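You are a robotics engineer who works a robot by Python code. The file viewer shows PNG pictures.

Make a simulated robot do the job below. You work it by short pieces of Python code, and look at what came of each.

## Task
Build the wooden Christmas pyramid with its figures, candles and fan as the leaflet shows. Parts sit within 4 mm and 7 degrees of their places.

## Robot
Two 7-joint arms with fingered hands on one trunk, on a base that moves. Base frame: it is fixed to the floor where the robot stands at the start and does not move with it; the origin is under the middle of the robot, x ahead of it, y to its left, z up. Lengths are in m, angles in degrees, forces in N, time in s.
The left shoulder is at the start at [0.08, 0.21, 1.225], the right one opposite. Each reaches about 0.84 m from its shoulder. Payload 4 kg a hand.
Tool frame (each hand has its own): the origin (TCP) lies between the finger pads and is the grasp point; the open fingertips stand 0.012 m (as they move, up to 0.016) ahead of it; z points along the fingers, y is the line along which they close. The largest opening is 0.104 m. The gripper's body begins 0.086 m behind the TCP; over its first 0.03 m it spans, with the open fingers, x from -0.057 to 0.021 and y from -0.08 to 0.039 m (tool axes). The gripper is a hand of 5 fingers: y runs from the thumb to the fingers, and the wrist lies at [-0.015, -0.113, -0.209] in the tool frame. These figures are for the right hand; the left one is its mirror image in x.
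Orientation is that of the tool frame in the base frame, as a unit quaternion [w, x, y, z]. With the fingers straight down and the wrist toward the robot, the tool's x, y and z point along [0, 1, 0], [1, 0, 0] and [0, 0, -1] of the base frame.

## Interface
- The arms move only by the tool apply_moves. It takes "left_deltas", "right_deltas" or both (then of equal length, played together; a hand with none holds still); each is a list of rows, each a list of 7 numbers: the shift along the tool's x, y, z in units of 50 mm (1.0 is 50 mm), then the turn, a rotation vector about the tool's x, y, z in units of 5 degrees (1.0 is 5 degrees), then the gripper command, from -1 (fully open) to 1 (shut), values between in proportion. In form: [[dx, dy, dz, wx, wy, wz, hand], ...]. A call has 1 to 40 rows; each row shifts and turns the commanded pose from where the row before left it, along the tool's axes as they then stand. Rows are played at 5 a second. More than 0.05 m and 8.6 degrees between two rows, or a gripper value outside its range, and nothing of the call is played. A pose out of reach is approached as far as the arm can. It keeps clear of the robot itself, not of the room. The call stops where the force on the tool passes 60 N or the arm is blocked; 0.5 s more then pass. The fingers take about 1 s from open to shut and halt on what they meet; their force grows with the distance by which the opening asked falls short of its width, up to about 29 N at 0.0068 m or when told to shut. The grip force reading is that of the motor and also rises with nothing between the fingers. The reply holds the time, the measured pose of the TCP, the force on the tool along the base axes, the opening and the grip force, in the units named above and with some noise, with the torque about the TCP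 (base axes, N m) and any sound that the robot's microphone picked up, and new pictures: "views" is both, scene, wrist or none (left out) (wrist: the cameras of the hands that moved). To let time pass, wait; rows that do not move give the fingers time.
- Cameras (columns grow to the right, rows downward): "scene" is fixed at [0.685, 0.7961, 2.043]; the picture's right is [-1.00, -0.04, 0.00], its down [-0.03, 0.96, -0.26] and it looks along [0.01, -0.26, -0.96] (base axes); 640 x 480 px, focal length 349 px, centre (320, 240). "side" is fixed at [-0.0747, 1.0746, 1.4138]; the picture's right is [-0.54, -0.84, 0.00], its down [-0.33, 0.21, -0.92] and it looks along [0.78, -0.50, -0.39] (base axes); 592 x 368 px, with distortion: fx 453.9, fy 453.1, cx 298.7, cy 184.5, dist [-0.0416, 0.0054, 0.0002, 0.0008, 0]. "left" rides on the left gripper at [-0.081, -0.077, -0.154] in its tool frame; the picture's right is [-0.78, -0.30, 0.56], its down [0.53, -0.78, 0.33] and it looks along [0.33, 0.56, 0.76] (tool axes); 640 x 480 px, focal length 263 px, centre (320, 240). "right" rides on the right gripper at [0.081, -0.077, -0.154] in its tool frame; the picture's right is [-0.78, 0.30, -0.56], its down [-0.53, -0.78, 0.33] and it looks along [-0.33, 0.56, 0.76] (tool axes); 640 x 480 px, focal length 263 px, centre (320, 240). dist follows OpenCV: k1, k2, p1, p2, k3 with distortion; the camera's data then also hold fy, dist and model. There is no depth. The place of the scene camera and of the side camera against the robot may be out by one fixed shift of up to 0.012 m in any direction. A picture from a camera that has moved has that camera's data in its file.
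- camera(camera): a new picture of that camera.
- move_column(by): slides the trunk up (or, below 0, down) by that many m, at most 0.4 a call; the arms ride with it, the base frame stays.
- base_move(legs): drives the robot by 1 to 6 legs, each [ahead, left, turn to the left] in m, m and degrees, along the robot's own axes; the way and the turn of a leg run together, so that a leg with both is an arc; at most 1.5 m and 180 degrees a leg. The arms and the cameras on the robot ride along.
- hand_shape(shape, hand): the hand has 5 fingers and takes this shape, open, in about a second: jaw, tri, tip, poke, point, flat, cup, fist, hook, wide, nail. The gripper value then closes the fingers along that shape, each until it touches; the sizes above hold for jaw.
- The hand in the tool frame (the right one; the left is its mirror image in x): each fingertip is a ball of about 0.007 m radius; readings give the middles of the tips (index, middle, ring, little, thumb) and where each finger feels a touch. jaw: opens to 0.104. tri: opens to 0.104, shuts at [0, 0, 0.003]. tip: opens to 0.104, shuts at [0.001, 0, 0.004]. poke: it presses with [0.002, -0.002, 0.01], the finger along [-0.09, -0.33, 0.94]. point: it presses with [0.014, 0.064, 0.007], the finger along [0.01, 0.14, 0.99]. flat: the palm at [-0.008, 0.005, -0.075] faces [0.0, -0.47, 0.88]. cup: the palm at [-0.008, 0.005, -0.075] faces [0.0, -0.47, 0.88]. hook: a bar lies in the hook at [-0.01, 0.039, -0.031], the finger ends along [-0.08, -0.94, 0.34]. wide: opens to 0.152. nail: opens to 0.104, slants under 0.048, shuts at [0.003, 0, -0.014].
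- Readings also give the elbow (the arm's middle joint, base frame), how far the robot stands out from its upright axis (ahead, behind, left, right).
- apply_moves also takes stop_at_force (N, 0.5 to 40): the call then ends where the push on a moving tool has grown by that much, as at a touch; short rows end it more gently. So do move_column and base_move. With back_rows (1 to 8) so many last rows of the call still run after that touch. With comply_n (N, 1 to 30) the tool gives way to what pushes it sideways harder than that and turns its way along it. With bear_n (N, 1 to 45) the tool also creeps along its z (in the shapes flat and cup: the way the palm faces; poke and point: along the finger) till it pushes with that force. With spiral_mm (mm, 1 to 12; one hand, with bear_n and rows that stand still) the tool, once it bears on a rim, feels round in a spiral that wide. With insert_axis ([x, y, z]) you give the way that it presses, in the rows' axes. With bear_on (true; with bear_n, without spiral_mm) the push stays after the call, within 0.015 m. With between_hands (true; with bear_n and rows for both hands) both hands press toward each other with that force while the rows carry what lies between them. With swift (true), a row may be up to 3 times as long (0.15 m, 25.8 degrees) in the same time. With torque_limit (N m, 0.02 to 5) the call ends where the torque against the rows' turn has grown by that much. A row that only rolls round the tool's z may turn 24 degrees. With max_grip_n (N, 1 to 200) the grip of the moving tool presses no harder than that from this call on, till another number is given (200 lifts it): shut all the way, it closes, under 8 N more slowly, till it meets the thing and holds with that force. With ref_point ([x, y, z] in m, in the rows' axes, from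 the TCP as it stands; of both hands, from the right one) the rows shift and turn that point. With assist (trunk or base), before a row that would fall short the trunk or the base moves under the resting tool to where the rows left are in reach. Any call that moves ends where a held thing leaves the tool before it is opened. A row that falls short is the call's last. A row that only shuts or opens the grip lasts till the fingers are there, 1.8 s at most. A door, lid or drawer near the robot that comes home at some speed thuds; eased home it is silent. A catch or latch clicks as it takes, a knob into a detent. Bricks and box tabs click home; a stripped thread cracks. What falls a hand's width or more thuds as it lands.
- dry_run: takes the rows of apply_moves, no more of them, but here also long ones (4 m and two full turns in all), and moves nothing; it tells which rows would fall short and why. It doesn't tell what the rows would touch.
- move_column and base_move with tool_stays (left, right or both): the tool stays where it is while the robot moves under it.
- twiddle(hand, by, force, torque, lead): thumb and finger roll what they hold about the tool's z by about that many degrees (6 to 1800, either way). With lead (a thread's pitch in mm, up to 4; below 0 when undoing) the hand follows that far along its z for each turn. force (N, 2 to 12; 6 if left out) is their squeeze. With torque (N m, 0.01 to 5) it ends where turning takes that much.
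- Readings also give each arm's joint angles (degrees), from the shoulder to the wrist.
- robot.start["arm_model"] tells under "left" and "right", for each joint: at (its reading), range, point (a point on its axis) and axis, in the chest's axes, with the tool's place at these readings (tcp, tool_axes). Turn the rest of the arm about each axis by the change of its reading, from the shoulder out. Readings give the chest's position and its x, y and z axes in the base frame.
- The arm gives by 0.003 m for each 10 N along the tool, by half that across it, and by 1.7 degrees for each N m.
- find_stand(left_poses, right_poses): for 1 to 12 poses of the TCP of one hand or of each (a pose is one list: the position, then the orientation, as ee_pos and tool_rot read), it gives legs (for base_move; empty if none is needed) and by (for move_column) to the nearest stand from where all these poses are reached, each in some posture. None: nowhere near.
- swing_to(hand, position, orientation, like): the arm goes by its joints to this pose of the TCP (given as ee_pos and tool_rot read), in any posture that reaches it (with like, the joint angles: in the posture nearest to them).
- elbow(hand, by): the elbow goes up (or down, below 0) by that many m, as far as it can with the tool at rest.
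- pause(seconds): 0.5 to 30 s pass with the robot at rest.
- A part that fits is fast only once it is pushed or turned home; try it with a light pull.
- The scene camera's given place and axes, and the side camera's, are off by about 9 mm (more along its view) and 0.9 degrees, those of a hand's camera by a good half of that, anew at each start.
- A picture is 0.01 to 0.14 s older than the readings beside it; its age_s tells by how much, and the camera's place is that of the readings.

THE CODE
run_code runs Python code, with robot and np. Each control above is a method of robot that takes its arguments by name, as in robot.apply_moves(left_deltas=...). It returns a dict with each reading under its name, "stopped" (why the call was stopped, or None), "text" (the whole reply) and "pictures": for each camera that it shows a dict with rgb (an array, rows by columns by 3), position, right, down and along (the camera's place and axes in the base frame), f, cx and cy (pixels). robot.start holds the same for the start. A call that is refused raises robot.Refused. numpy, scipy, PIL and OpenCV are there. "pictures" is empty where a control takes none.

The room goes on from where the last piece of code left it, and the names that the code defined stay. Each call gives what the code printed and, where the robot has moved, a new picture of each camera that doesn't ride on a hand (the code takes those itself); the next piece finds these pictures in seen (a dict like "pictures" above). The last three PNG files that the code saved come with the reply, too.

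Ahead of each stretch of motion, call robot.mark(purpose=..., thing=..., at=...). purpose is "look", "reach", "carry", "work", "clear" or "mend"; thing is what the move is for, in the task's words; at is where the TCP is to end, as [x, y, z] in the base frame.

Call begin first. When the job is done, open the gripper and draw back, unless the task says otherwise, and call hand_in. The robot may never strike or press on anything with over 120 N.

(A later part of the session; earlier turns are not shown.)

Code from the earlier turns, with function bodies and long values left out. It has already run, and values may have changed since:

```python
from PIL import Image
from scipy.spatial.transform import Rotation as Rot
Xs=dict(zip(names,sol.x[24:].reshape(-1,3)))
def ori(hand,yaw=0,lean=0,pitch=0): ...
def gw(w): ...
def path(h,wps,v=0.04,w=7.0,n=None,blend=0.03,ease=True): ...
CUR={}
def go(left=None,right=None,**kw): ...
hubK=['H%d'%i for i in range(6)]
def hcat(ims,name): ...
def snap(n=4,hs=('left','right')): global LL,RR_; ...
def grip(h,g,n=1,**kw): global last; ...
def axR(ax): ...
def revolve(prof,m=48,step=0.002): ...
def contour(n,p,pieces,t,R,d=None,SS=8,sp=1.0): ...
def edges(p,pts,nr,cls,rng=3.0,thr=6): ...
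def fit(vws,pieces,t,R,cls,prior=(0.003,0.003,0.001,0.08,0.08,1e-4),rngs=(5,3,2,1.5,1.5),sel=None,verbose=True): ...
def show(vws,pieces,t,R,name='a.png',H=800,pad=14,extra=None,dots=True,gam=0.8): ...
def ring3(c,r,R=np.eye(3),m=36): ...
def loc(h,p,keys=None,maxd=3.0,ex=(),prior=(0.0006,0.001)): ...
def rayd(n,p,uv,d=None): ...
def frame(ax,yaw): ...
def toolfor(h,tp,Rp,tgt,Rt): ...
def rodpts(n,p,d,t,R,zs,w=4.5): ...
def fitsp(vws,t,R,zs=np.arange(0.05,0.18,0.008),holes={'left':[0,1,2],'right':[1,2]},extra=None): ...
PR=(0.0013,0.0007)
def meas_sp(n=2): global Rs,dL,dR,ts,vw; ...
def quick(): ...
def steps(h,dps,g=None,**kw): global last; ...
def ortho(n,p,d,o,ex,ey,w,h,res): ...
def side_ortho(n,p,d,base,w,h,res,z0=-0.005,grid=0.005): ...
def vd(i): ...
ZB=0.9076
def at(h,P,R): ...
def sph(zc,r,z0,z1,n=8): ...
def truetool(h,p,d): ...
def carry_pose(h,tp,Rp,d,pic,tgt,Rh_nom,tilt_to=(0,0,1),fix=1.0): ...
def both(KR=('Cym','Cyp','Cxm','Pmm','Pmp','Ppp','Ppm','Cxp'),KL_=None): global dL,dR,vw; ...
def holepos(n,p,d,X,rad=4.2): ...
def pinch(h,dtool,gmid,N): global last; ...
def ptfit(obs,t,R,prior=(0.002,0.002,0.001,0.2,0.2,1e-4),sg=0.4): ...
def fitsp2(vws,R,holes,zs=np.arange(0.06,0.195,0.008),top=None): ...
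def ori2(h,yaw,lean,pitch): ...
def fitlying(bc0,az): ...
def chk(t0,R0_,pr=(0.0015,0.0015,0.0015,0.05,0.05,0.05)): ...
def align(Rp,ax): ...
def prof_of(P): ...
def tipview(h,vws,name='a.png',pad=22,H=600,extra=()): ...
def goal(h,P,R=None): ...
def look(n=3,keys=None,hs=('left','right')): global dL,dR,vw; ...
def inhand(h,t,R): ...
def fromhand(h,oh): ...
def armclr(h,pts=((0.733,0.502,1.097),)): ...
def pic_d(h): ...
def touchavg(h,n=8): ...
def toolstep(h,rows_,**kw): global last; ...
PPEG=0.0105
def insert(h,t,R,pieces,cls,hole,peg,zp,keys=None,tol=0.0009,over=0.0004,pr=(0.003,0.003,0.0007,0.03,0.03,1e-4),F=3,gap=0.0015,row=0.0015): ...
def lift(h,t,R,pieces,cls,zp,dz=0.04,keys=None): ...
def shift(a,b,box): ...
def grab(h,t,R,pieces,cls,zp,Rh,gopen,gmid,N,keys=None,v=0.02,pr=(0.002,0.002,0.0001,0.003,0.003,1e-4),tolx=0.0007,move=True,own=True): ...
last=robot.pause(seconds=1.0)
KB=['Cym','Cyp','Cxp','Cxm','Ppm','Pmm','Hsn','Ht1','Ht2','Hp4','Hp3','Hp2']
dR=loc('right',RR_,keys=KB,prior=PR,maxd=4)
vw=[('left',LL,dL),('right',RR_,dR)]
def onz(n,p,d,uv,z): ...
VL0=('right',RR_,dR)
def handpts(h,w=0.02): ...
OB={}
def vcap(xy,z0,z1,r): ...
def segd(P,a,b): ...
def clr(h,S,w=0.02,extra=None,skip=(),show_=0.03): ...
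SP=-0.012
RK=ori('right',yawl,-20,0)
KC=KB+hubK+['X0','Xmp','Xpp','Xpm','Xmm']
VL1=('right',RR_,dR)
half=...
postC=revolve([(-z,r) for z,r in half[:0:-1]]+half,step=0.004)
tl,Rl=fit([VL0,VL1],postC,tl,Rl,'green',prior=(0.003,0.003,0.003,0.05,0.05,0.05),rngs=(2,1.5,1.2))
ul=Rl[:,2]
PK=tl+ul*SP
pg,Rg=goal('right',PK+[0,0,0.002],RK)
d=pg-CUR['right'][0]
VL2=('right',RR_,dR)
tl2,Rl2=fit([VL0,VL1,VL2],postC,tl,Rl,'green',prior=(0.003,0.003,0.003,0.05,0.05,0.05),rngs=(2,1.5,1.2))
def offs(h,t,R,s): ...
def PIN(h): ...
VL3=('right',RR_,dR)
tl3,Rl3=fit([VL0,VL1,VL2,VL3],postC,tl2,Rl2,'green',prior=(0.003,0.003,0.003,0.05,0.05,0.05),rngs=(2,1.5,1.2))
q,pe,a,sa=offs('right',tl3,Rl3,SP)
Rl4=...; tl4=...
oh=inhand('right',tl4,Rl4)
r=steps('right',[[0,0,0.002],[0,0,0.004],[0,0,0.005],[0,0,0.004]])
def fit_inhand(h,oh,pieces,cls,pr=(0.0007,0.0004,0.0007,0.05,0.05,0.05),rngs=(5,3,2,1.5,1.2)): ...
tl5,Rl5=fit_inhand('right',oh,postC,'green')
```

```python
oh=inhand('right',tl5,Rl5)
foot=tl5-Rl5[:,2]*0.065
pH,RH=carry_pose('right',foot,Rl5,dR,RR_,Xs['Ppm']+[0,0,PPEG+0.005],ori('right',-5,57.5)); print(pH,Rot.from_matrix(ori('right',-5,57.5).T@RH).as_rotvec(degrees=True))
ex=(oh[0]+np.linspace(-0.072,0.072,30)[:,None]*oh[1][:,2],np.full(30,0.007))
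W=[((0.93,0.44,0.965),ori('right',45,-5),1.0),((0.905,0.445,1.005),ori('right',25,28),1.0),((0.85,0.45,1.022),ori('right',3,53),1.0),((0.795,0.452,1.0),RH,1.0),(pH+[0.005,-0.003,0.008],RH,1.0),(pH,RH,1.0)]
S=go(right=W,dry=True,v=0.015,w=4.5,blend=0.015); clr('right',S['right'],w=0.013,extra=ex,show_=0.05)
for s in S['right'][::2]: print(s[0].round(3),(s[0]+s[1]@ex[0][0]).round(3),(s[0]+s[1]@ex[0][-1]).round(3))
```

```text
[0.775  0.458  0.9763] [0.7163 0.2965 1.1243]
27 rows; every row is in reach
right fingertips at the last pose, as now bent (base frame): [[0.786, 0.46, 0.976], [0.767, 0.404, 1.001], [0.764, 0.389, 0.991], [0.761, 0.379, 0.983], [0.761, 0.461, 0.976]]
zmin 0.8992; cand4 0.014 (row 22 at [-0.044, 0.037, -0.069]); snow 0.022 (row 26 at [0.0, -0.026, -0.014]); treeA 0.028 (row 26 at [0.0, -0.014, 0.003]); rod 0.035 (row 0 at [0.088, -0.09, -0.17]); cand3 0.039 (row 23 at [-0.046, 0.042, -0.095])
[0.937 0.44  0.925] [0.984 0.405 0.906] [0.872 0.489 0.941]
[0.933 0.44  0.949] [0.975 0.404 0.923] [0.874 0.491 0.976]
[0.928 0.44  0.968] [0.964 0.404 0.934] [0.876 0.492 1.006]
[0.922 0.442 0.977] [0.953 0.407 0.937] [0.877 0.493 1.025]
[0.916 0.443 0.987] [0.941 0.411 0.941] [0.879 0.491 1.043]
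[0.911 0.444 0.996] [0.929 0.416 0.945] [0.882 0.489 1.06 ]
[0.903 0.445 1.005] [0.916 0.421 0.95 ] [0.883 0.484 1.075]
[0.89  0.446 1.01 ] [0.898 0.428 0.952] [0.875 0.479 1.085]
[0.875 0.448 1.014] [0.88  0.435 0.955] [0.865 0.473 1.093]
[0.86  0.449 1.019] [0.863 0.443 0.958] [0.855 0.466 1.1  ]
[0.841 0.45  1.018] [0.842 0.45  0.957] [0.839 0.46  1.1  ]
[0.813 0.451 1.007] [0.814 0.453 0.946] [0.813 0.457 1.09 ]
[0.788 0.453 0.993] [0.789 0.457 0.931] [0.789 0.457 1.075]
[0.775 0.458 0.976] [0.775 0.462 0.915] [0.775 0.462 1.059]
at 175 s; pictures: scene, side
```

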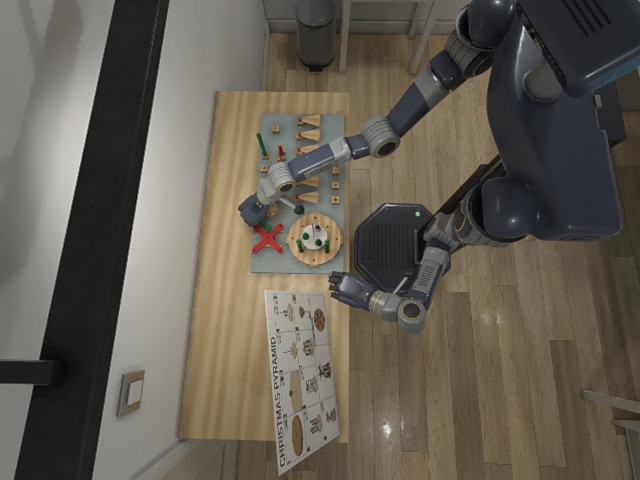

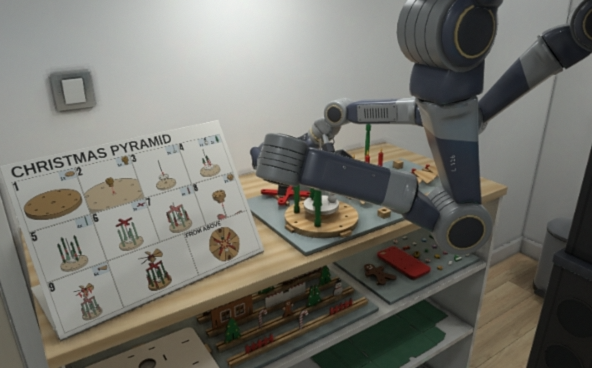

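```python
W=[((0.93,0.44,0.965),ori('right',45,-5),1.0),((0.905,0.445,1.008),ori('right',25,28),1.0),((0.845,0.45,1.032),ori('right',2,54),1.0)]
r=go(right=W,v=0.015,w=4.5,blend=0.015)
assert not r['stopped']
look(3,KC)
tl6,Rl6=fit_inhand('right',oh,postC,'green'); q,pe,a,sa=offs('right',tl6,Rl6,SP)
tl6b,Rl6b=fit(vw,postC,tl6,Rl6,'green',prior=(0.002,0.002,0.002,0.05,0.05,0.05),rngs=(3,2,1.5,1.2)); offs('right',tl6b,Rl6b,SP)
show(vw,postC,tl6b,Rl6b,pad=20,H=800)
```

```text
right t 179.2 p [0.8446 0.4489 1.0334] F [-0.2, 0.1, 0.1] T [-0.03, -0.02, -0.02] w 0.0131 gf 6.8 q [-48  28  44  77  30 -56   8]
  > right_touch: [[0.0012, 0.0075, 0.0044], -, -, -, [-0.0008, -0.009, 0.0025]]
  > right joints allow a turn about the tool's z of: [130.0, -100.0]
left loc ['Cym', 'Cyp', 'Cxm', 'Pmm', 'H0', 'H1', 'Xpp', 'Xpm'] rms 0.19 tcp shift mm [-0.6  -0.34  1.77] rot [ 0.01 -0.02  0.03]
right loc ['Cyp', 'Cxp', 'Ppm', 'Xmp'] rms 0.20 tcp shift mm [-1.22 -1.7   0.11] rot [ 0.    0.01 -0.01]
fit t [0.8428 0.4517 1.0446] tilt(deg x,y) [-1.74  2.75] yaw -48.53 sd [0.27 0.33 0.51] [0.52 0.42 1.54] n [193] bias [0.11]
axis in tool [ 0.837 -0.027 -0.546] pinch at s=-14.0 mm y 0.04 perp -0.76 perp dir [-0.55  0.   -0.84]
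fit t [0.8429 0.4518 1.0433] tilt(deg x,y) [-0.67  4.13] yaw -48.44 sd [0.09 0.09 0.12] [0.11 0.13 1.27] n [134, 194] bias [0.07 0.21]
axis in tool [ 0.85  -0.008 -0.527] pinch at s=-12.7 mm y -0.21 perp -0.54 perp dir [-0.53  0.   -0.85]
at 179 s; pictures: scene, side, a.png
```

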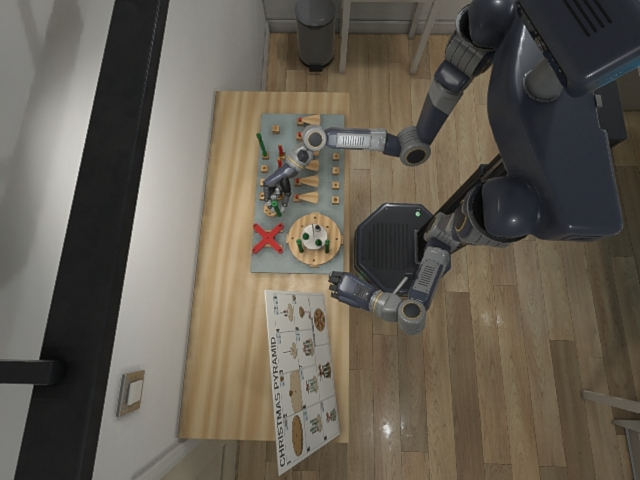

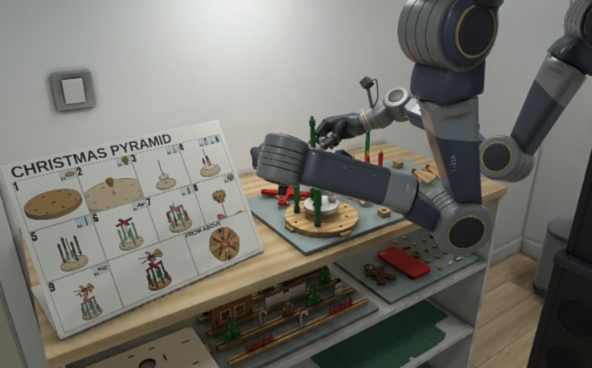

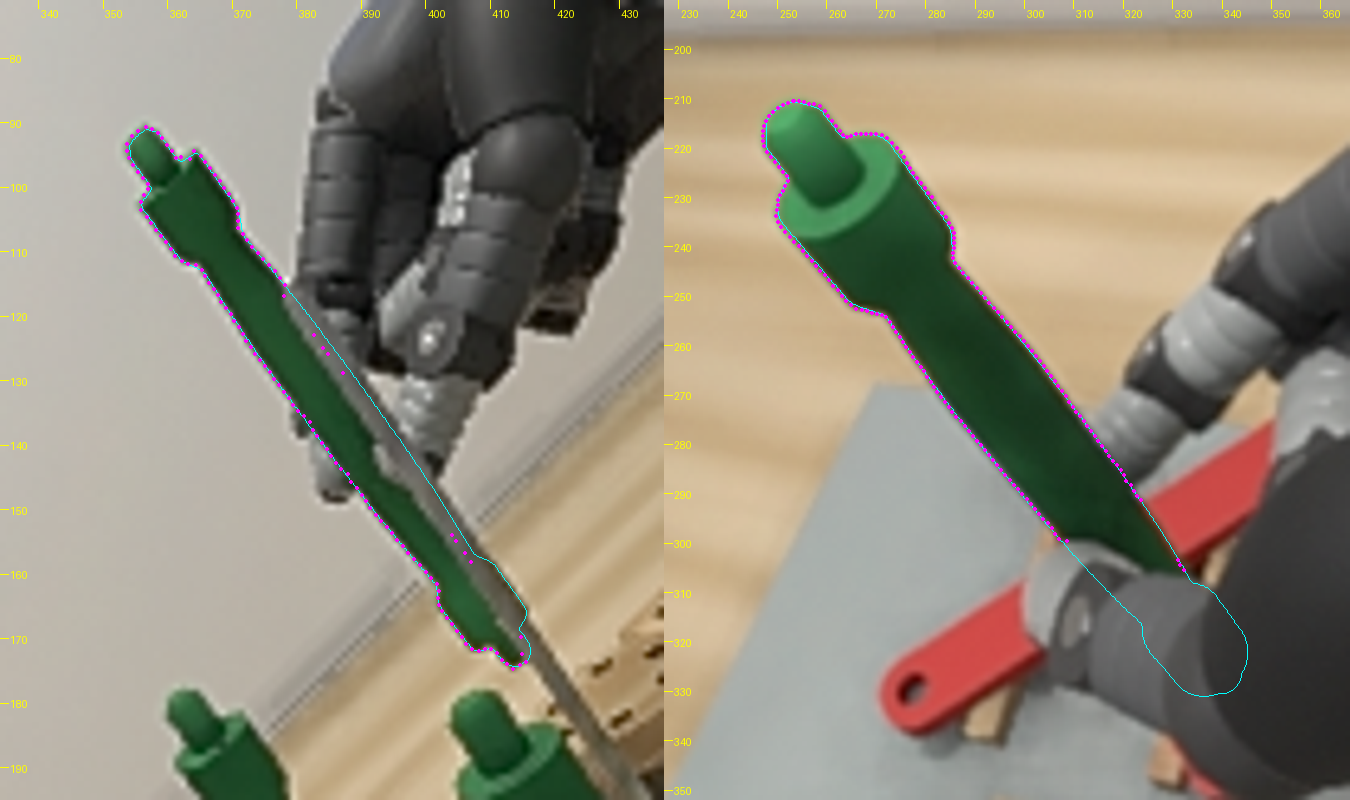

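```python
robot.mark(purpose='carry',thing='third post',at=[0.775,0.458,0.961])
oh=inhand('right',tl6b,Rl6b)
pH,RH=carry_pose('right',tl6b-Rl6b[:,2]*0.065,Rl6b,dR,RR_,Xs['Ppm']+[0,0,PPEG+0.005],ori('right',-5,58)); print(pH)
W=[((0.795,0.452,1.018),RH,1.0),(pH+[0.005,-0.003,0.012],RH,1.0),(pH,RH,1.0)]
S=path('right',W,0.015,4.5,None,0.015,True); clr('right',S,w=0.013,show_=0.03)
r=go(right=W,v=0.015,w=4.5,blend=0.015); assert not r['stopped']
look(4,KC)
t,R=fromhand('right',oh)
t,R=fit(vw,postC,t,R,'green',prior=(0.001,0.001,0.001,0.02,0.02,0.02),rngs=(3,2,1.5,1.2)); offs('right',t,R,SP)
print('peg tip - hole',(t-(0.065+PPEG)*R[:,2]-Xs['Ppm'])*1000)
show(vw,postC,t,R,pad=20,H=800,extra=[ring3(Xs['Ppm'],0.004,np.eye(3))])
tl7,Rl7=t,R
```

```text
[0.7749 0.4591 0.9777]
zmin 0.9593; snow 0.021 (row 7 at [0.0, -0.026, -0.014]); treeA 0.026 (row 7 at [0.0, -0.014, 0.003]); cand4 0.028 (row 2 at [-0.044, 0.036, -0.064])
right t 181.2 p [0.7737 0.4593 0.9771] F [0.6, 0.0, 0.3] T [0.01, 0.01, 0.02] w 0.0138 gf 6.9 q [-67   8  47  84  34 -33  24]
  > right_touch: [[0.001, 0.0082, 0.0042], -, -, -, [0.0015, -0.0084, 0.0018]]
  > right joints allow a turn about the tool's z of: [190.0, 0.0]
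left loc ['Cym', 'Cyp', 'Cxm', 'Pmm', 'Xpp'] rms 0.14 tcp shift mm [-0.28 -0.54  1.59] rot [ 0.01 -0.02 -0.03]
right loc ['Cym', 'Pmm', 'Hp3', 'Hp2', 'X0', 'Xpp', 'Xpm'] rms 0.33 tcp shift mm [-0.32 -0.52  1.09] rot [-0.06 -0.   -0.01]
fit t [0.7737 0.4623 0.9889] tilt(deg x,y) [ 1.94 -0.46] yaw -55.35 sd [0.07 0.06 0.11] [0.08 0.09 0.87] n [167, 201] bias [0.13 0.16]
axis in tool [ 0.847  0.026 -0.531] pinch at s=-13.4 mm y -0.43 perp -0.33 perp dir [-0.53  0.   -0.85]
peg tip - hole [-2.6727  1.6807  6.0286]
at 181 s; pictures: scene, side, a.png
```

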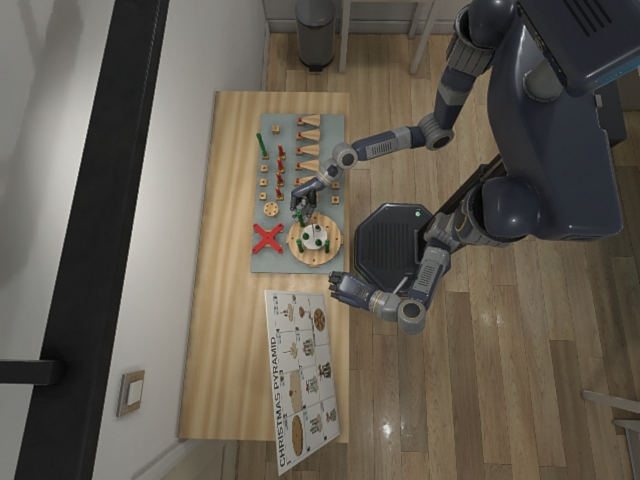

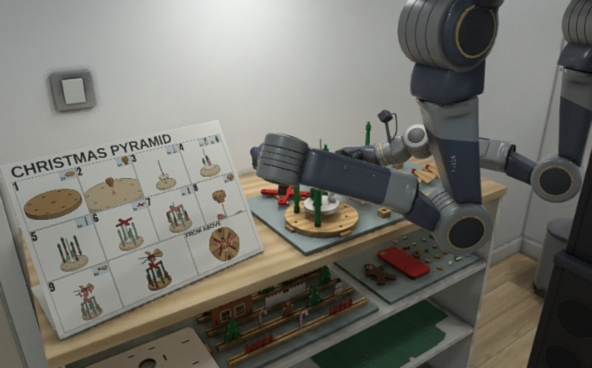

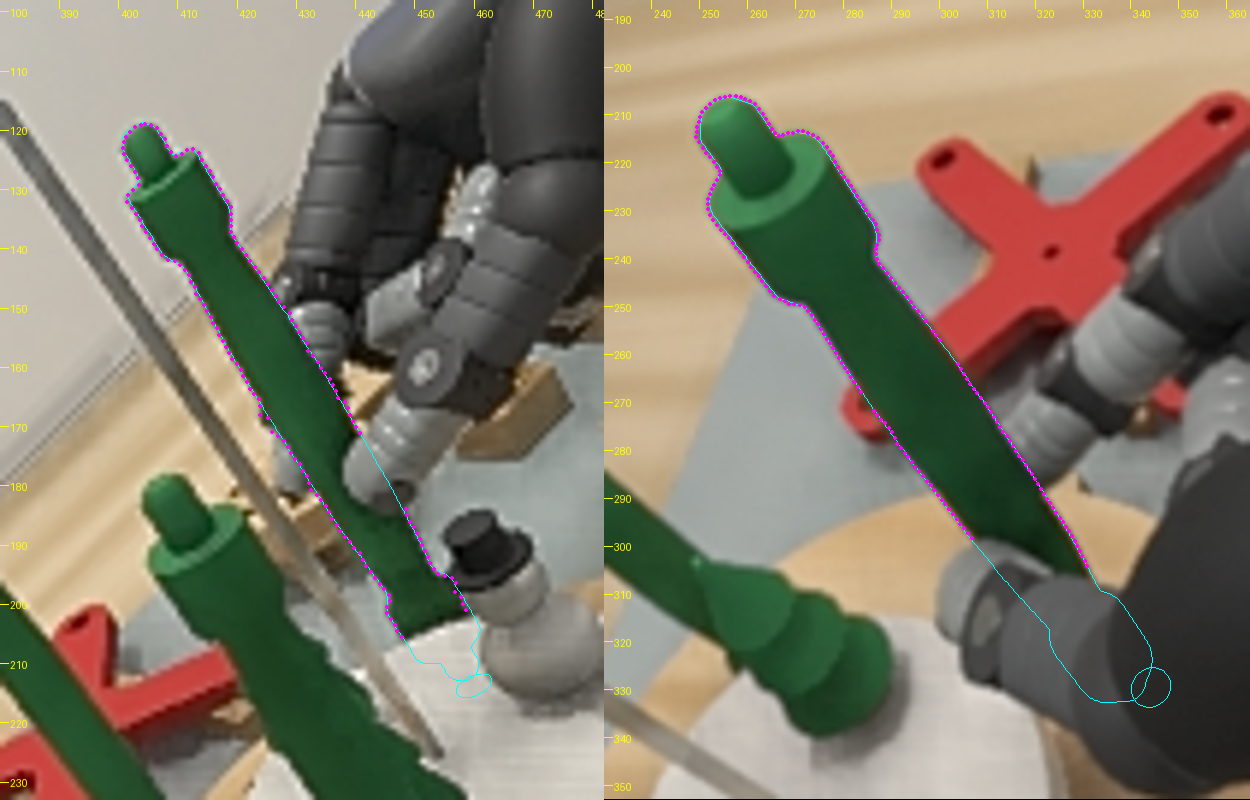

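```python
dL=loc('left',LL,keys=KB,prior=PR,maxd=4); dR=loc('right',RR_,keys=KB,prior=PR,maxd=4); vw=[('left',LL,dL),('right',RR_,dR)]
postF=[p+[0,0,0.065] for p in postC]   # origin at the foot's shoulder
t,R=fit(vw,postF,tl7-0.065*Rl7[:,2],Rl7,'green',prior=(0.002,0.002,0.001,0.02,0.02,0.02),rngs=(2,1.5,1.2)); print('peg tip - hole',(t-PPEG*R[:,2]-Xs['Ppm'])*1000)
def straighten(h,t,R,pieces,cls,tg,keys,ax=(0,0,1.),pr=(0.002,0.002,0.001,0.02,0.02,0.02),lim=0.012):
    Rg=align(R,np.array(ax)); p1,R1=toolfor(h,t,R,tg,Rg); print('move',p1-CUR[h][0]); assert np.linalg.norm(p1-CUR[h][0])<lim
    oh=inhand(h,t,R); go(**{h:[(p1,R1,1.0)]},v=0.003,w=1.5,ease=False); look(4,keys)
    return fit(vw,pieces,*fromhand(h,oh),cls,prior=pr,rngs=(3,2,1.5,1.2))
t,R=straighten('right',t,R,postF,'green',Xs['Ppm']+[0,0,PPEG+0.0035],KB)
print('peg tip - hole',(t-PPEG*R[:,2]-Xs['Ppm'])*1000)
show(vw,postF,t,R,pad=20,H=800,extra=[ring3(Xs['Ppm'],0.004,np.eye(3))]); tl8,Rl8=t,R
```

```text
left loc ['Cym', 'Cyp', 'Cxm', 'Pmm'] rms 0.14 tcp shift mm [-0.11 -0.64  1.4 ] rot [ 0.01 -0.   -0.03]
right loc ['Cym', 'Pmm', 'Hp3', 'Hp2'] rms 0.28 tcp shift mm [-0.4  -0.57  1.39] rot [-0.01 -0.01  0.01]
fit t [0.7714 0.4629 0.9241] tilt(deg x,y) [ 2.   -0.47] yaw -55.11 sd [0.17 0.13 0.11] [0.08 0.1  0.88] n [167, 199] bias [0.12 0.18]
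peg tip - hole [-2.7763  1.7002  6.2046]
move [ 0.0006 -0.0012 -0.0026]
right t 182.0 p [0.774  0.4584 0.9752] F [-0.8, -0.8, -0.1] T [0.02, -0.01, 0.04] w 0.0138 gf 7.2 q [-67   8  46  83  36 -31  22]
  > right_touch: [[0.0005, 0.0073, 0.0045], -, -, -, [0.0005, -0.0082, 0.0015]]
  > right joints allow a turn about the tool's z of: [190.0, 0.0]
left loc ['Cym', 'Cyp', 'Cxm', 'Pmm'] rms 0.14 tcp shift mm [-0.16 -0.57  1.44] rot [ 0.01 -0.   -0.03]
right loc ['Pmm', 'Hp3', 'Hp2'] rms 0.27 tcp shift mm [ 0.17 -1.27  0.71] rot [-0.02 -0.02  0.04]
fit t [0.7741 0.461  0.9214] tilt(deg x,y) [ 0.08 -0.12] yaw -55.05 sd [0.17 0.13 0.11] [0.08 0.1  0.88] n [164, 207] bias [0.1 0.2]
peg tip - hole [ 0.3286 -0.2584  3.4791]
at 182 s; pictures: scene, side, a.png
```

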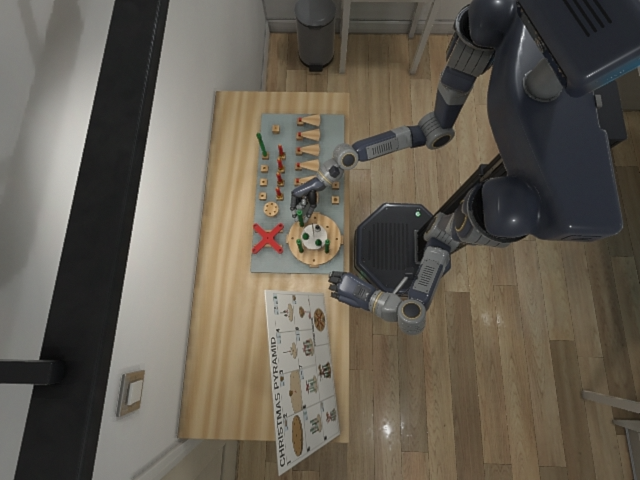

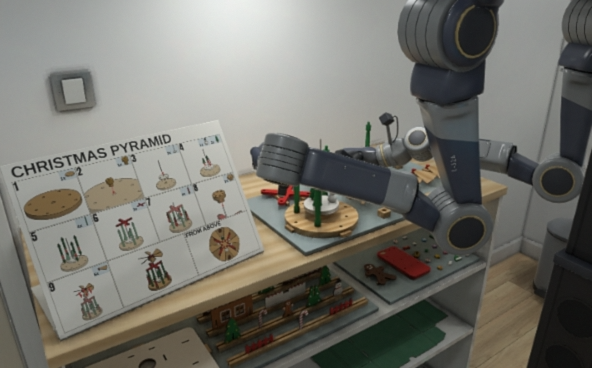

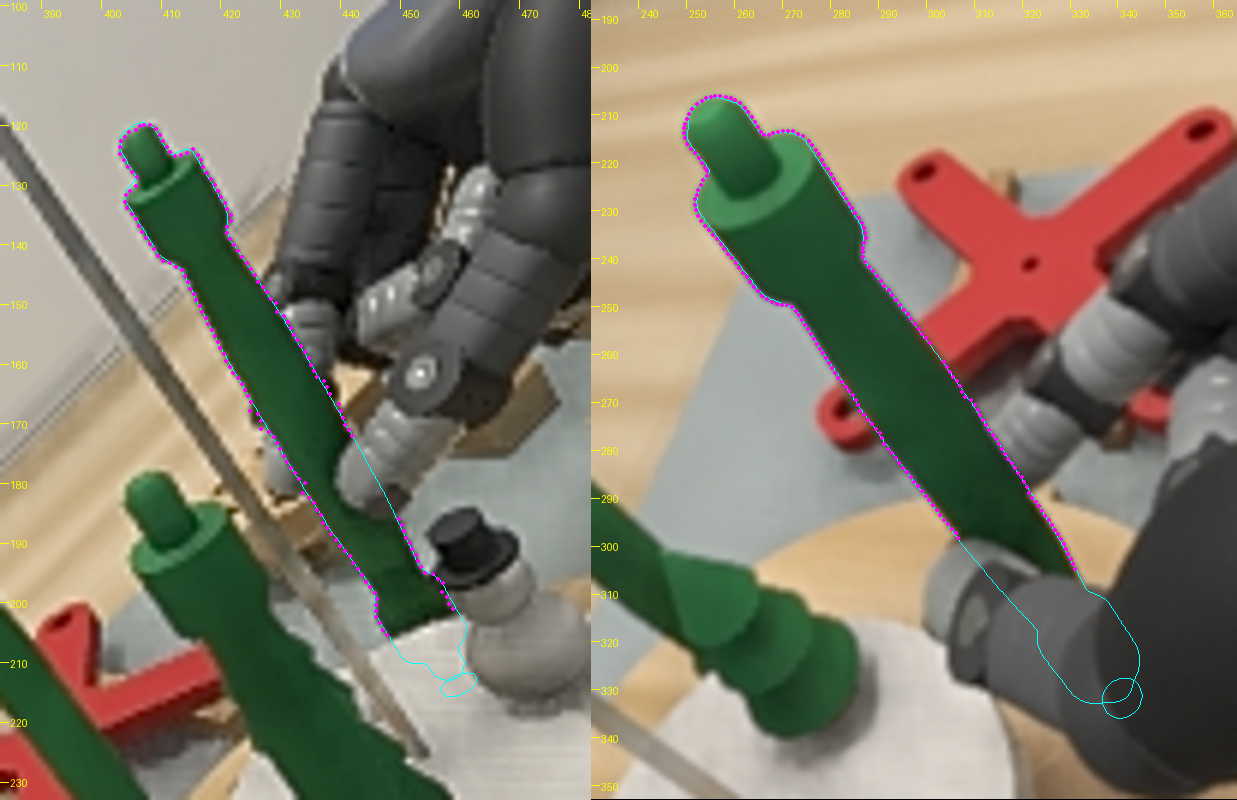

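```python
def lower(h,t,R,pieces,cls,hole,peg,keys=None,over=0.001,F=3,row=0.0015,tol=0.0012):
    e=hole-(t-peg*R[:,2]); assert np.linalg.norm(e[:2])<tol,e
    oh=inhand(h,t,R); d0=min(-0.0003,e[2]+0.0012); D=-e[2]+peg+over+d0; n=int(np.ceil(D/row))
    r=steps(h,[[e[0],e[1],d0]]+[[0,0,-D/n]]*n,stop_at_force=F); print('stopped:',r['stopped'])
    look(3,keys); t,R=fit(vw,pieces,*fromhand(h,oh),cls,prior=(0.003,0.003,0.002,0.05,0.05,1e-4),rngs=(4,3,2,1.5,1.2)); print('shoulder - hole',(t-hole)*1000)
    show(vw,pieces,t,R,pad=20,extra=[ring3(hole,0.004,np.eye(3))]); return t,R
t,R=lower('right',tl8,Rl8,postF,'green',Xs['Ppm'],PPEG,KB,F=2.5)
```

```text
right t 184.2 p [0.7749 0.4587 0.9621] F [-0.2, 0.0, 1.3] T [0.0, 0.02, 0.01] w 0.0143 gf 6.4 q [-66   8  46  80  39 -29  18]
  > right_touch: [[0.0, 0.0075, 0.0042], -, -, -, [-0.0006, -0.0083, 0.0022]]
  > right joints allow a turn about the tool's z of: [190.0, 0.0]
stopped: None
left loc ['Cym', 'Cyp', 'Cxm', 'Pmm'] rms 0.13 tcp shift mm [-0.07 -0.54  1.43] rot [ 0.01 -0.   -0.02]
right loc ['Pmm', 'Hp3', 'Hp2'] rms 0.22 tcp shift mm [-0.57 -1.63  0.61] rot [-0.03 -0.02  0.05]
fit t [0.7739 0.4612 0.9084] tilt(deg x,y) [ 0.5  -0.61] yaw -55.08 sd [0.19 0.15 0.11] [0.09 0.11 0.01] n [146, 210] bias [0.11 0.19]
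shoulder - hole [ 0.1134 -0.0647  0.9237]
at 184 s; pictures: scene, side, a.png
```

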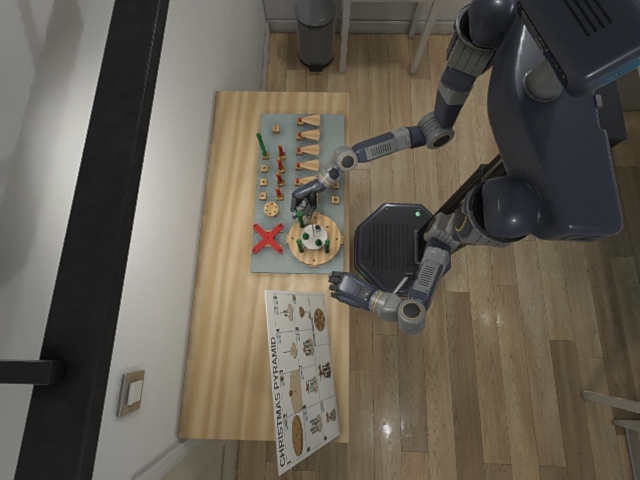

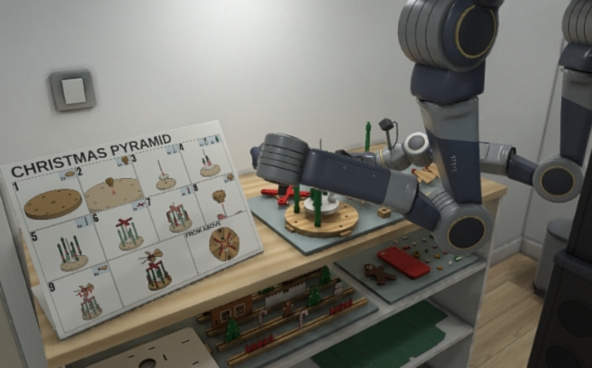

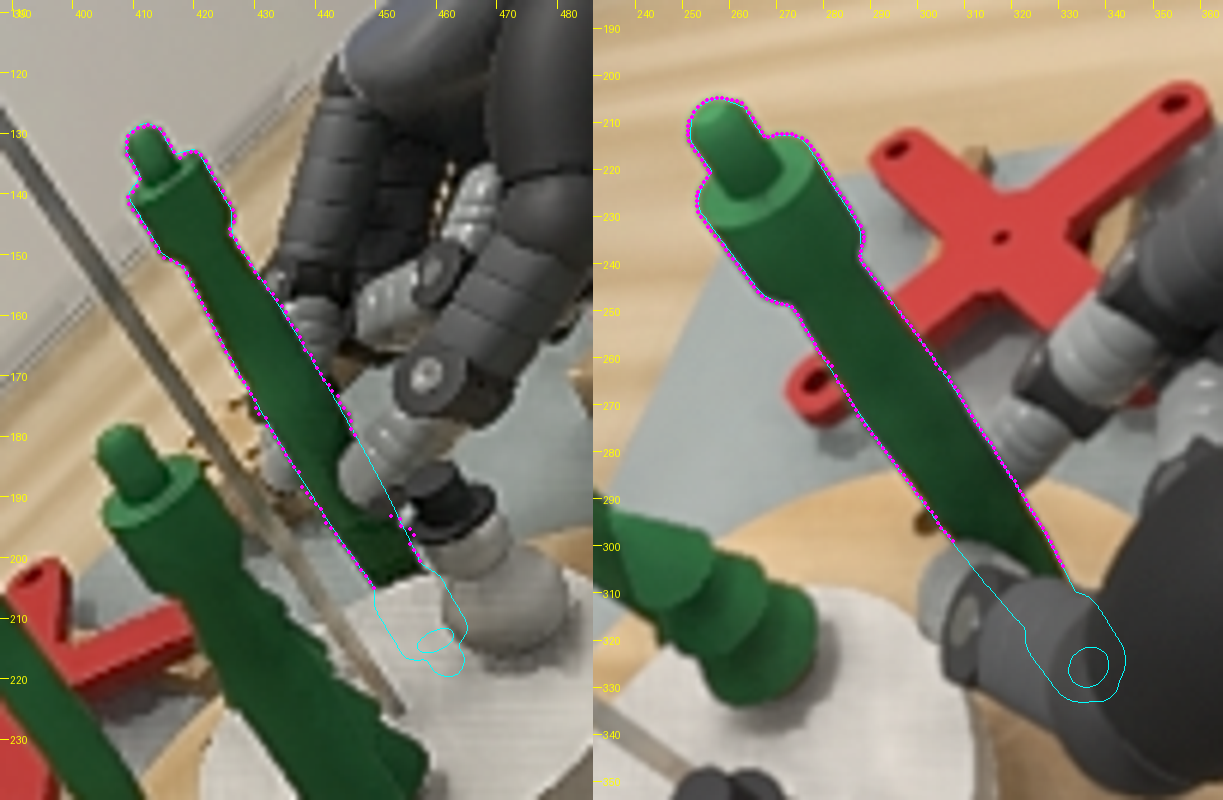

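```python
def PIN(h): return np.array([-0.0006,0.0,0.0040]) if h=='right' else np.array([0.0003,0.0,0.003])
g=gw(0.025)
pR,RRc=CUR['right']
P1_=np.r_[Xs['post1'][:2]+[0.0008,0.0],ZB+0.1235]; RPr=ori('right',25,0,-1.5); pP=at('right',P1_,RPr)
OB['Ppm']=vcap(Xs['Ppm'],0.9075,1.048,0.0075)
W0=[(pR-RRc[:,2]*0.04,RRc,g)]
W=[((0.785,0.37,1.04),ori('right',3,45),g),((0.85,0.26,1.085),ori('right',17,15),g),(pP+[-0.008,0.006,0.047],RPr,g),(pP+[0,0,0.03],RPr,g)]
S=go(right=W0+W,dry=True,v=0.035,blend=0.02); clr('right',S['right'],w=0.025)
robot.mark(purpose='clear',thing='third post',at=list(map(float,W0[0][0])))
r=grip('right',g)
r=go(right=W0,v=0.02,ease=False)
robot.mark(purpose='reach',thing='fourth post',at=list(map(float,pP)))
r=go(right=W,v=0.035,blend=0.02)
look(4,KB)
for k in ['Ppm','Ppp','Pmp']: fit([vw[0]],postF,Xs[k],np.eye(3),'green',prior=(0.0002,0.0002,0.002,0.03,0.03,1e-4),rngs=(3,2,1.5,1.2),sel=lambda n,Q,pts:Q[:,2]>0.06)
tP,RPp=fit([vw[1]],postF,np.r_[Xs['post1'][:2],ZB],np.eye(3),'green',prior=(0.002,0.002,0.0001,0.003,0.003,1e-4),rngs=(3,2,1.5,1.2))
show([vw[1]],postF,tP,RPp,pad=20)
hcat([Image.fromarray(LL['rgb']),Image.fromarray(RR_['rgb'])],'b.png')
```

```text
13 rows; every row is in reach
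right fingertips at the last pose, as now bent (base frame): [[0.931, 0.205, 1.061], [0.92, 0.191, 1.123], [0.925, 0.175, 1.13], [0.928, 0.163, 1.135], [0.908, 0.195, 1.062]]
zmin 0.9527; Ppm 0.007 (row 0 at [0.0, -0.02, 0.003]); post1 0.010 (row 12 at [0.0, -0.02, 0.003]); snow 0.025 (row 0 at [0.0, -0.026, -0.005])
right t 185.5 p [0.7747 0.4587 0.9603] F [-0.2, -0.5, -0.3] T [0.0, 0.0, 0.01] w 0.0256 gf 0.0 q [-66   8  46  80  39 -29  18]
  > left_mean force: [0.08, -0.2, -0.07]
  > right_mean force: [-0.04, 0.21, 0.76]
  > right joints allow a turn about the tool's z of: [190.0, 0.0]
  tips [[0.0003, 0.0187, 0.0039], [0.0006, -0.0204, 0.0031]]
right t 186.7 p [0.7714 0.4253 0.9836] F [-0.1, -0.5, 0.6] T [-0.01, -0.02, -0.01] w 0.026 gf 0.0 q [-64   4  46  88  41 -34  20]
  > right joints allow a turn about the tool's z of: [200.0, 0.0]
right t 189.6 p [0.9204 0.199  1.0643] F [-0.1, 0.4, 0.5] T [0.01, -0.03, 0.02] w 0.026 gf 0.0 q [-16  47  31  72   0 -82 -37]
  > right joints allow a turn about the tool's z of: [130.0, -70.0]
left loc ['Cym', 'Cyp', 'Cxm', 'Pmm'] rms 0.16 tcp shift mm [-1.48  0.36  0.75] rot [ 0.01 -0.   -0.02]
right loc ['Hp4', 'Hp3', 'Hp2'] rms 0.17 tcp shift mm [-0.16 -0.66  0.65] rot [-0.    0.    0.01]
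fit t [0.7738 0.4612 0.9078] tilt(deg x,y) [ 0.28 -0.05] yaw 0.00 sd [0.19 0.18 1.01] [0.78 1.19 0.01] n [112] bias [0.15]
fit t [0.7721 0.5463 0.908 ] tilt(deg x,y) [0.24 0.33] yaw -0.00 sd [0.2  0.18 1.11] [0.47 1.28 0.01] n [105] bias [0.09]
fit t [0.687  0.5446 0.9081] tilt(deg x,y) [0.08 0.14] yaw -0.00 sd [0.19 0.18 1.25] [0.53 1.01 0.01] n [113] bias [0.31]
fit t [0.9213 0.1999 0.9076] tilt(deg x,y) [0.12 0.03] yaw -0.00 sd [0.2  0.13 0.1 ] [0.08 0.11 0.01] n [155] bias [0.14]
at 190 s; pictures: scene, side, a.png, b.png
```

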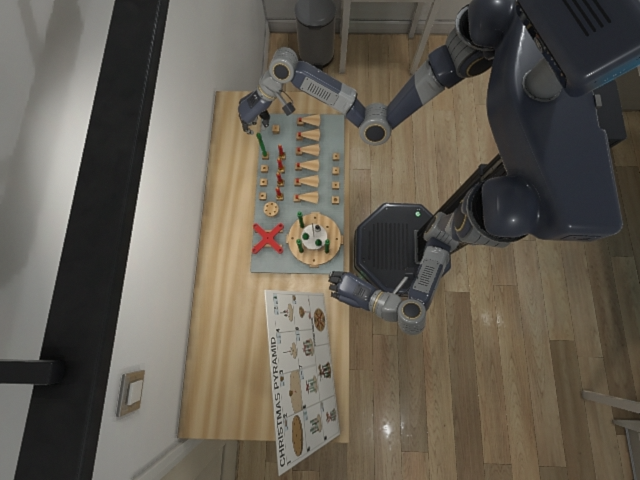

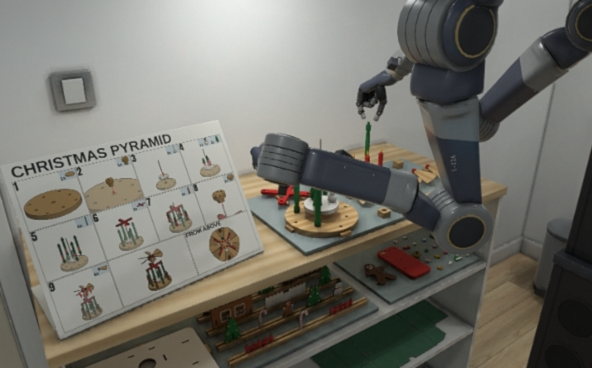

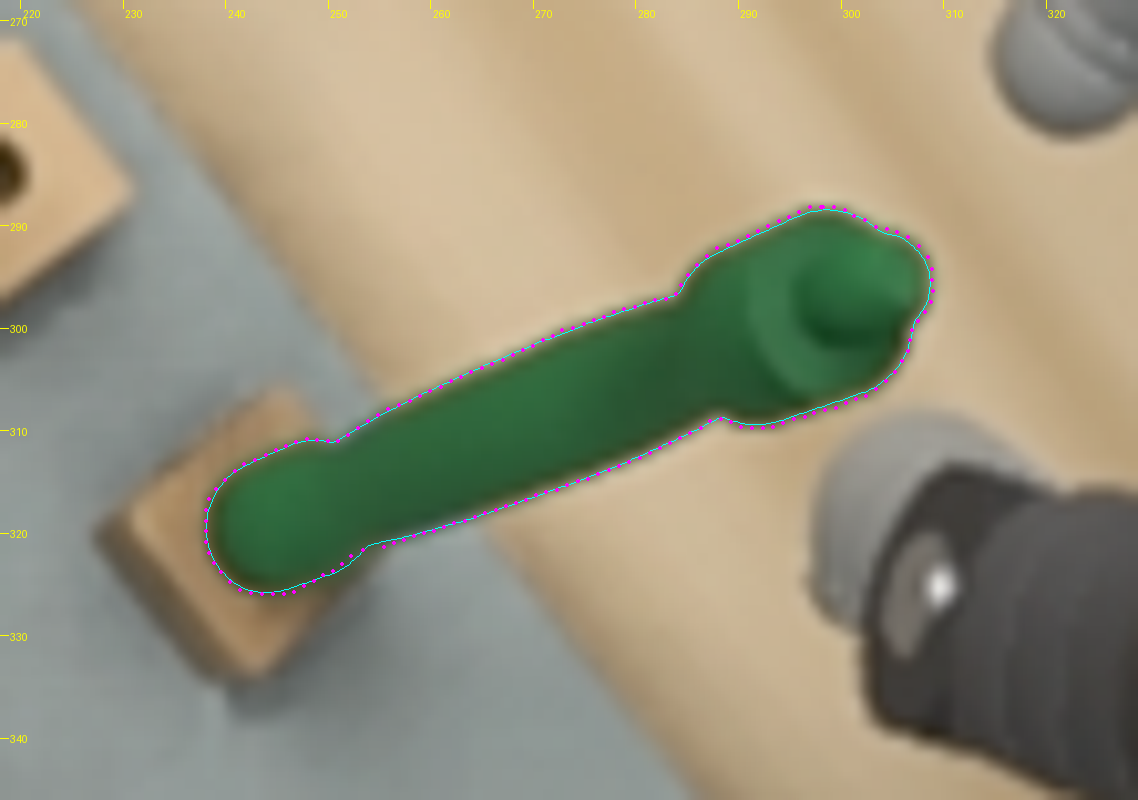

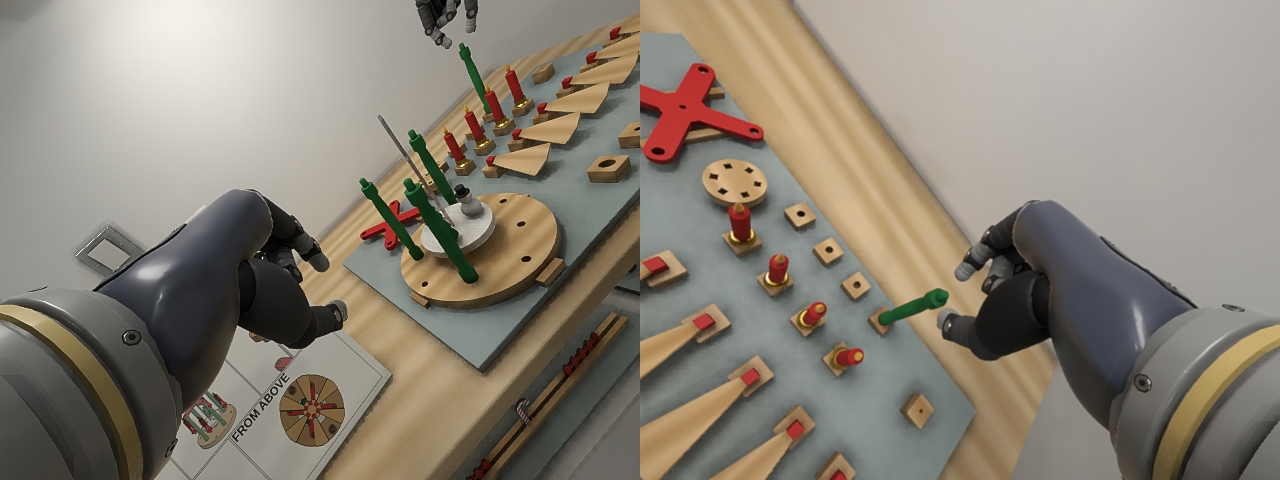

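```python
KD=KB+hubK
tP2,RP2=grab('right',tP,np.eye(3),postF,'green',0.1235,RPr,gw(0.023),gw(0.0205),7,keys=KD,tolx=0.00045)
```

```text
down [ 0.0007  0.002  -0.0298]
right t 190.4 p [0.9215 0.2018 1.0341] F [0.8, 0.6, -0.3] T [0.01, -0.03, 0.02] w 0.0198 gf 0.1 q [-17  44  31  70   2 -78 -38]
  > right joints allow a turn about the tool's z of: [130.0, -70.0]
left loc ['Cym', 'Cyp', 'Cxm', 'Pmm', 'H4'] rms 0.13 tcp shift mm [-1.21  0.3   0.49] rot [ 0.01  0.   -0.02]
right loc ['Hp4', 'Hp3', 'Hp2', 'H0', 'H1', 'H2', 'H3', 'H4', 'H5'] rms 0.17 tcp shift mm [-0.71 -1.03 -0.01] rot [-0.05 -0.    0.08]
fit t [0.9212 0.2    0.9076] tilt(deg x,y) [ 0.02 -0.04] yaw 0.00 sd [0.19 0.12 0.1 ] [0.07 0.1  0.01] n [181] bias [0.15]
err in tool mm [-0.3658 -0.0527 -1.025 ]
right t 191.5 p [0.9217 0.2013 1.0345] F [0.2, -0.3, 0.5] T [0.0, -0.02, 0.01] w 0.0099 gf 6.8 q [-17  44  31  70   2 -78 -38]
  > left_mean force: [0.0, -0.07, -0.19]
  > right_mean force: [0.07, -0.23, -0.03]
  > right_touch: [[0.0016, 0.0078, 0.0041], -, -, -, [0.0, -0.009, 0.0025]]
  > right joints allow a turn about the tool's z of: [130.0, -70.0]
  tips [[0.0008, 0.0118, 0.0039], [-0.0002, -0.0135, 0.0028]]
left loc ['Cym', 'Cyp', 'Cxm', 'Pmm', 'H4'] rms 0.12 tcp shift mm [-1.32  0.35  0.56] rot [ 0.01  0.   -0.02]
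right loc ['Hp4', 'Hp3', 'Hp2', 'H0', 'H1', 'H2', 'H3', 'H4', 'H5'] rms 0.15 tcp shift mm [-0.56 -0.7   0.41] rot [-0.02 -0.01  0.04]
fit t [0.9212 0.1995 0.9076] tilt(deg x,y) [-0.05  0.06] yaw 0.00 sd [0.23 0.13 0.2 ] [0.08 0.13 0.01] n [162] bias [0.15]
pinch point in tool [-0.8781 -0.5496  3.7788]
at 192 s; pictures: scene, side
```

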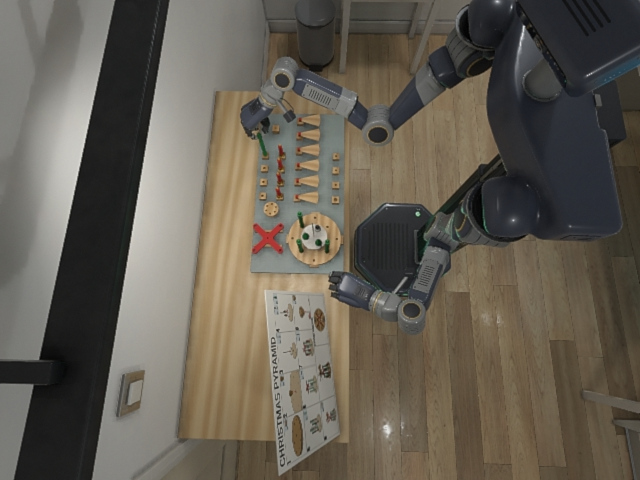

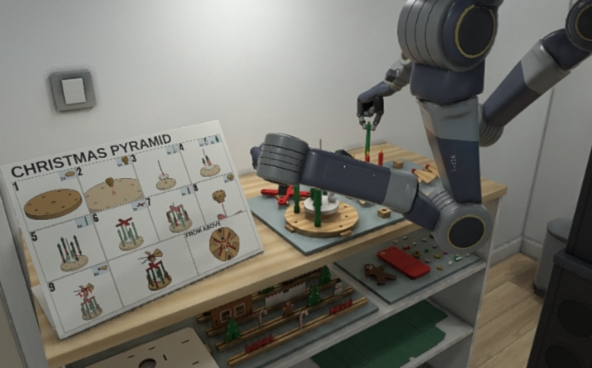

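```python
def lift(h,t,R,pieces,cls,zp,dz=0.04,keys=None):
    oh=inhand(h,t,R); rest=dz-0.01
    steps(h,[[0,0,z] for z in [0.003,0.007,rest*0.4,rest*0.4,rest*0.2]]); look(3,keys)
    t3,R3=fit([v_ for v_ in vw if v_[0]==h],pieces,*fromhand(h,oh),cls,prior=(0.005,0.005,0.0002,0.05,0.05,1e-4),rngs=(5,3,2,1.5,1.2))
    lift.o=inhand(h,t3+R3[:,2]*zp,R3)[0]; print('pinch point in tool',lift.o*1000); return t3,R3
robot.mark(purpose='carry',thing='fourth post',at=[0.6886,0.4597,1.034])
tP3,RP3=lift('right',tP2,RP2,postF,'green',0.1235,0.04,KD)
oh=inhand('right',tP3,RP3)
pH,RH=carry_pose('right',tP3,RP3,dR,RR_,Xs['Pmm']+[0,0,PPEG+0.004],ori('right',0,0,-1.5)); print(pH)
OB.pop('post1')
ex=(oh[0]+np.linspace(-0.008,0.136,30)[:,None]*oh[1][:,2],np.full(30,0.007))
W=[((0.895,0.163,1.082),RPr,1.0),((0.835,0.163,1.082),ori('right',18,0,-1.5),1.0),((0.76,0.28,1.082),ori('right',8,0,-1.5),1.0),((0.69,0.41,1.075),RH,1.0),(pH+[-0.003,-0.01,0.008],RH,1.0),(pH,RH,1.0)]
S=go(right=W,dry=True,v=0.022,blend=0.02); clr('right',S['right'],w=0.013,extra=ex)
```

```text
right t 193.0 p [0.9214 0.2003 1.0749] F [-0.4, -0.4, -0.3] T [-0.01, 0.01, -0.04] w 0.009 gf 7.3 q [-16  48  30  72   0 -83 -36]
  > right_touch: [[0.001, 0.0072, 0.004], -, -, -, [-0.0001, -0.0075, 0.0025]]
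  > right joints allow a turn about the tool's z of: [130.0, -70.0]
left loc ['Cym', 'Cyp', 'Cxm', 'Pmm', 'H4'] rms 0.13 tcp shift mm [-1.45  0.38  0.66] rot [ 0.01 -0.01 -0.01]
right loc ['Hp4', 'Hp3', 'Hp2', 'H0', 'H1', 'H2', 'H3', 'H4', 'H5'] rms 0.16 tcp shift mm [-0.46 -0.2  -0.56] rot [-0.01 -0.01  0.04]
fit t [0.9204 0.1984 0.9471] tilt(deg x,y) [0.41 0.29] yaw -0.01 sd [0.23 0.13 0.2 ] [0.08 0.14 0.01] n [165] bias [0.14]
pinch point in tool [-1.1229 -0.3041  3.7813]
[0.6892 0.461  1.0499]
22 rows; every row is in reach
right fingertips at the last pose, as now bent (base frame): [[0.701, 0.463, 1.047], [0.685, 0.454, 1.11], [0.682, 0.436, 1.117], [0.681, 0.424, 1.12], [0.675, 0.462, 1.047]]
zmin 0.9076; snow 0.020 (row 21 at [-0.001, -0.004, 0.105]); rod 0.020 (row 21 at [0.008, 0.04, -0.05]); cand1 0.025 (row 3 at [-0.001, -0.004, 0.1])
at 193 s; pictures: scene, side
```

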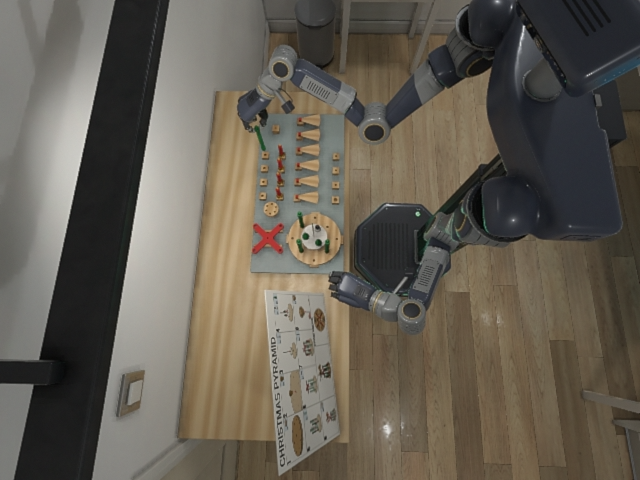

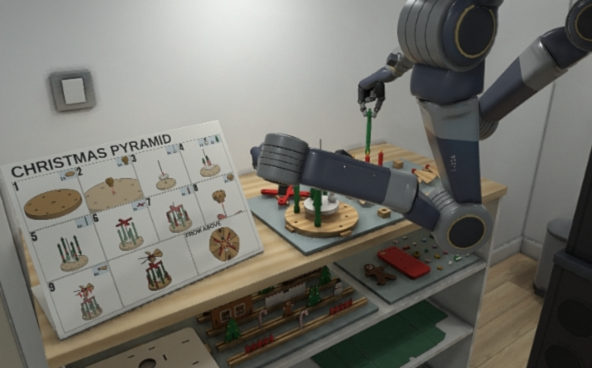

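```python
r=go(right=W,v=0.022,blend=0.02); assert not r['stopped']
look(4,KB)
tP4,RP4=fit(vw,postF,*fromhand('right',oh),'green',prior=(0.005,0.005,0.001,0.05,0.05,1e-4),rngs=(6,4,3,2,1.5,1.2))
print('peg tip - hole',(tP4-PPEG*RP4[:,2]-Xs['Pmm'])*1000,'head in tool',inhand('right',tP4+RP4[:,2]*0.1235,RP4)[0])
show(vw,postF,tP4,RP4,pad=20,extra=[ring3(Xs['Pmm'],0.004,np.eye(3))])
```

```text
right t 197.9 p [0.689  0.4616 1.0506] F [0.5, 0.3, -0.2] T [0.01, 0.03, 0.02] w 0.009 gf 7.1 q [-66  27  14  95 -36 -93  41]
  > right_touch: [[0.0004, 0.0063, 0.0039], -, -, -, [0.0001, -0.0085, 0.0025]]
  > right joints allow a turn about the tool's z of: [140.0, -240.0]
left loc ['Cyp', 'Cxm'] rms 0.07 tcp shift mm [-0.56  0.1   0.86] rot [ 0.   -0.   -0.01]
right loc ['Cyp', 'Cxm', 'Hsn', 'Ht1', 'Ht2'] rms 0.17 tcp shift mm [ 0.06 -0.38  0.33] rot [-0.01 -0.    0.01]
fit t [0.6883 0.4609 0.9239] tilt(deg x,y) [ 0.34 -0.25] yaw -25.20 sd [0.2  0.19 0.23] [0.09 0.1  0.01] n [244, 160] bias [0.3  0.04]
peg tip - hole [-0.353   1.2722  5.8576] head in tool [-0.0009 -0.0002  0.0035]
at 198 s; pictures: scene, side, a.png
```

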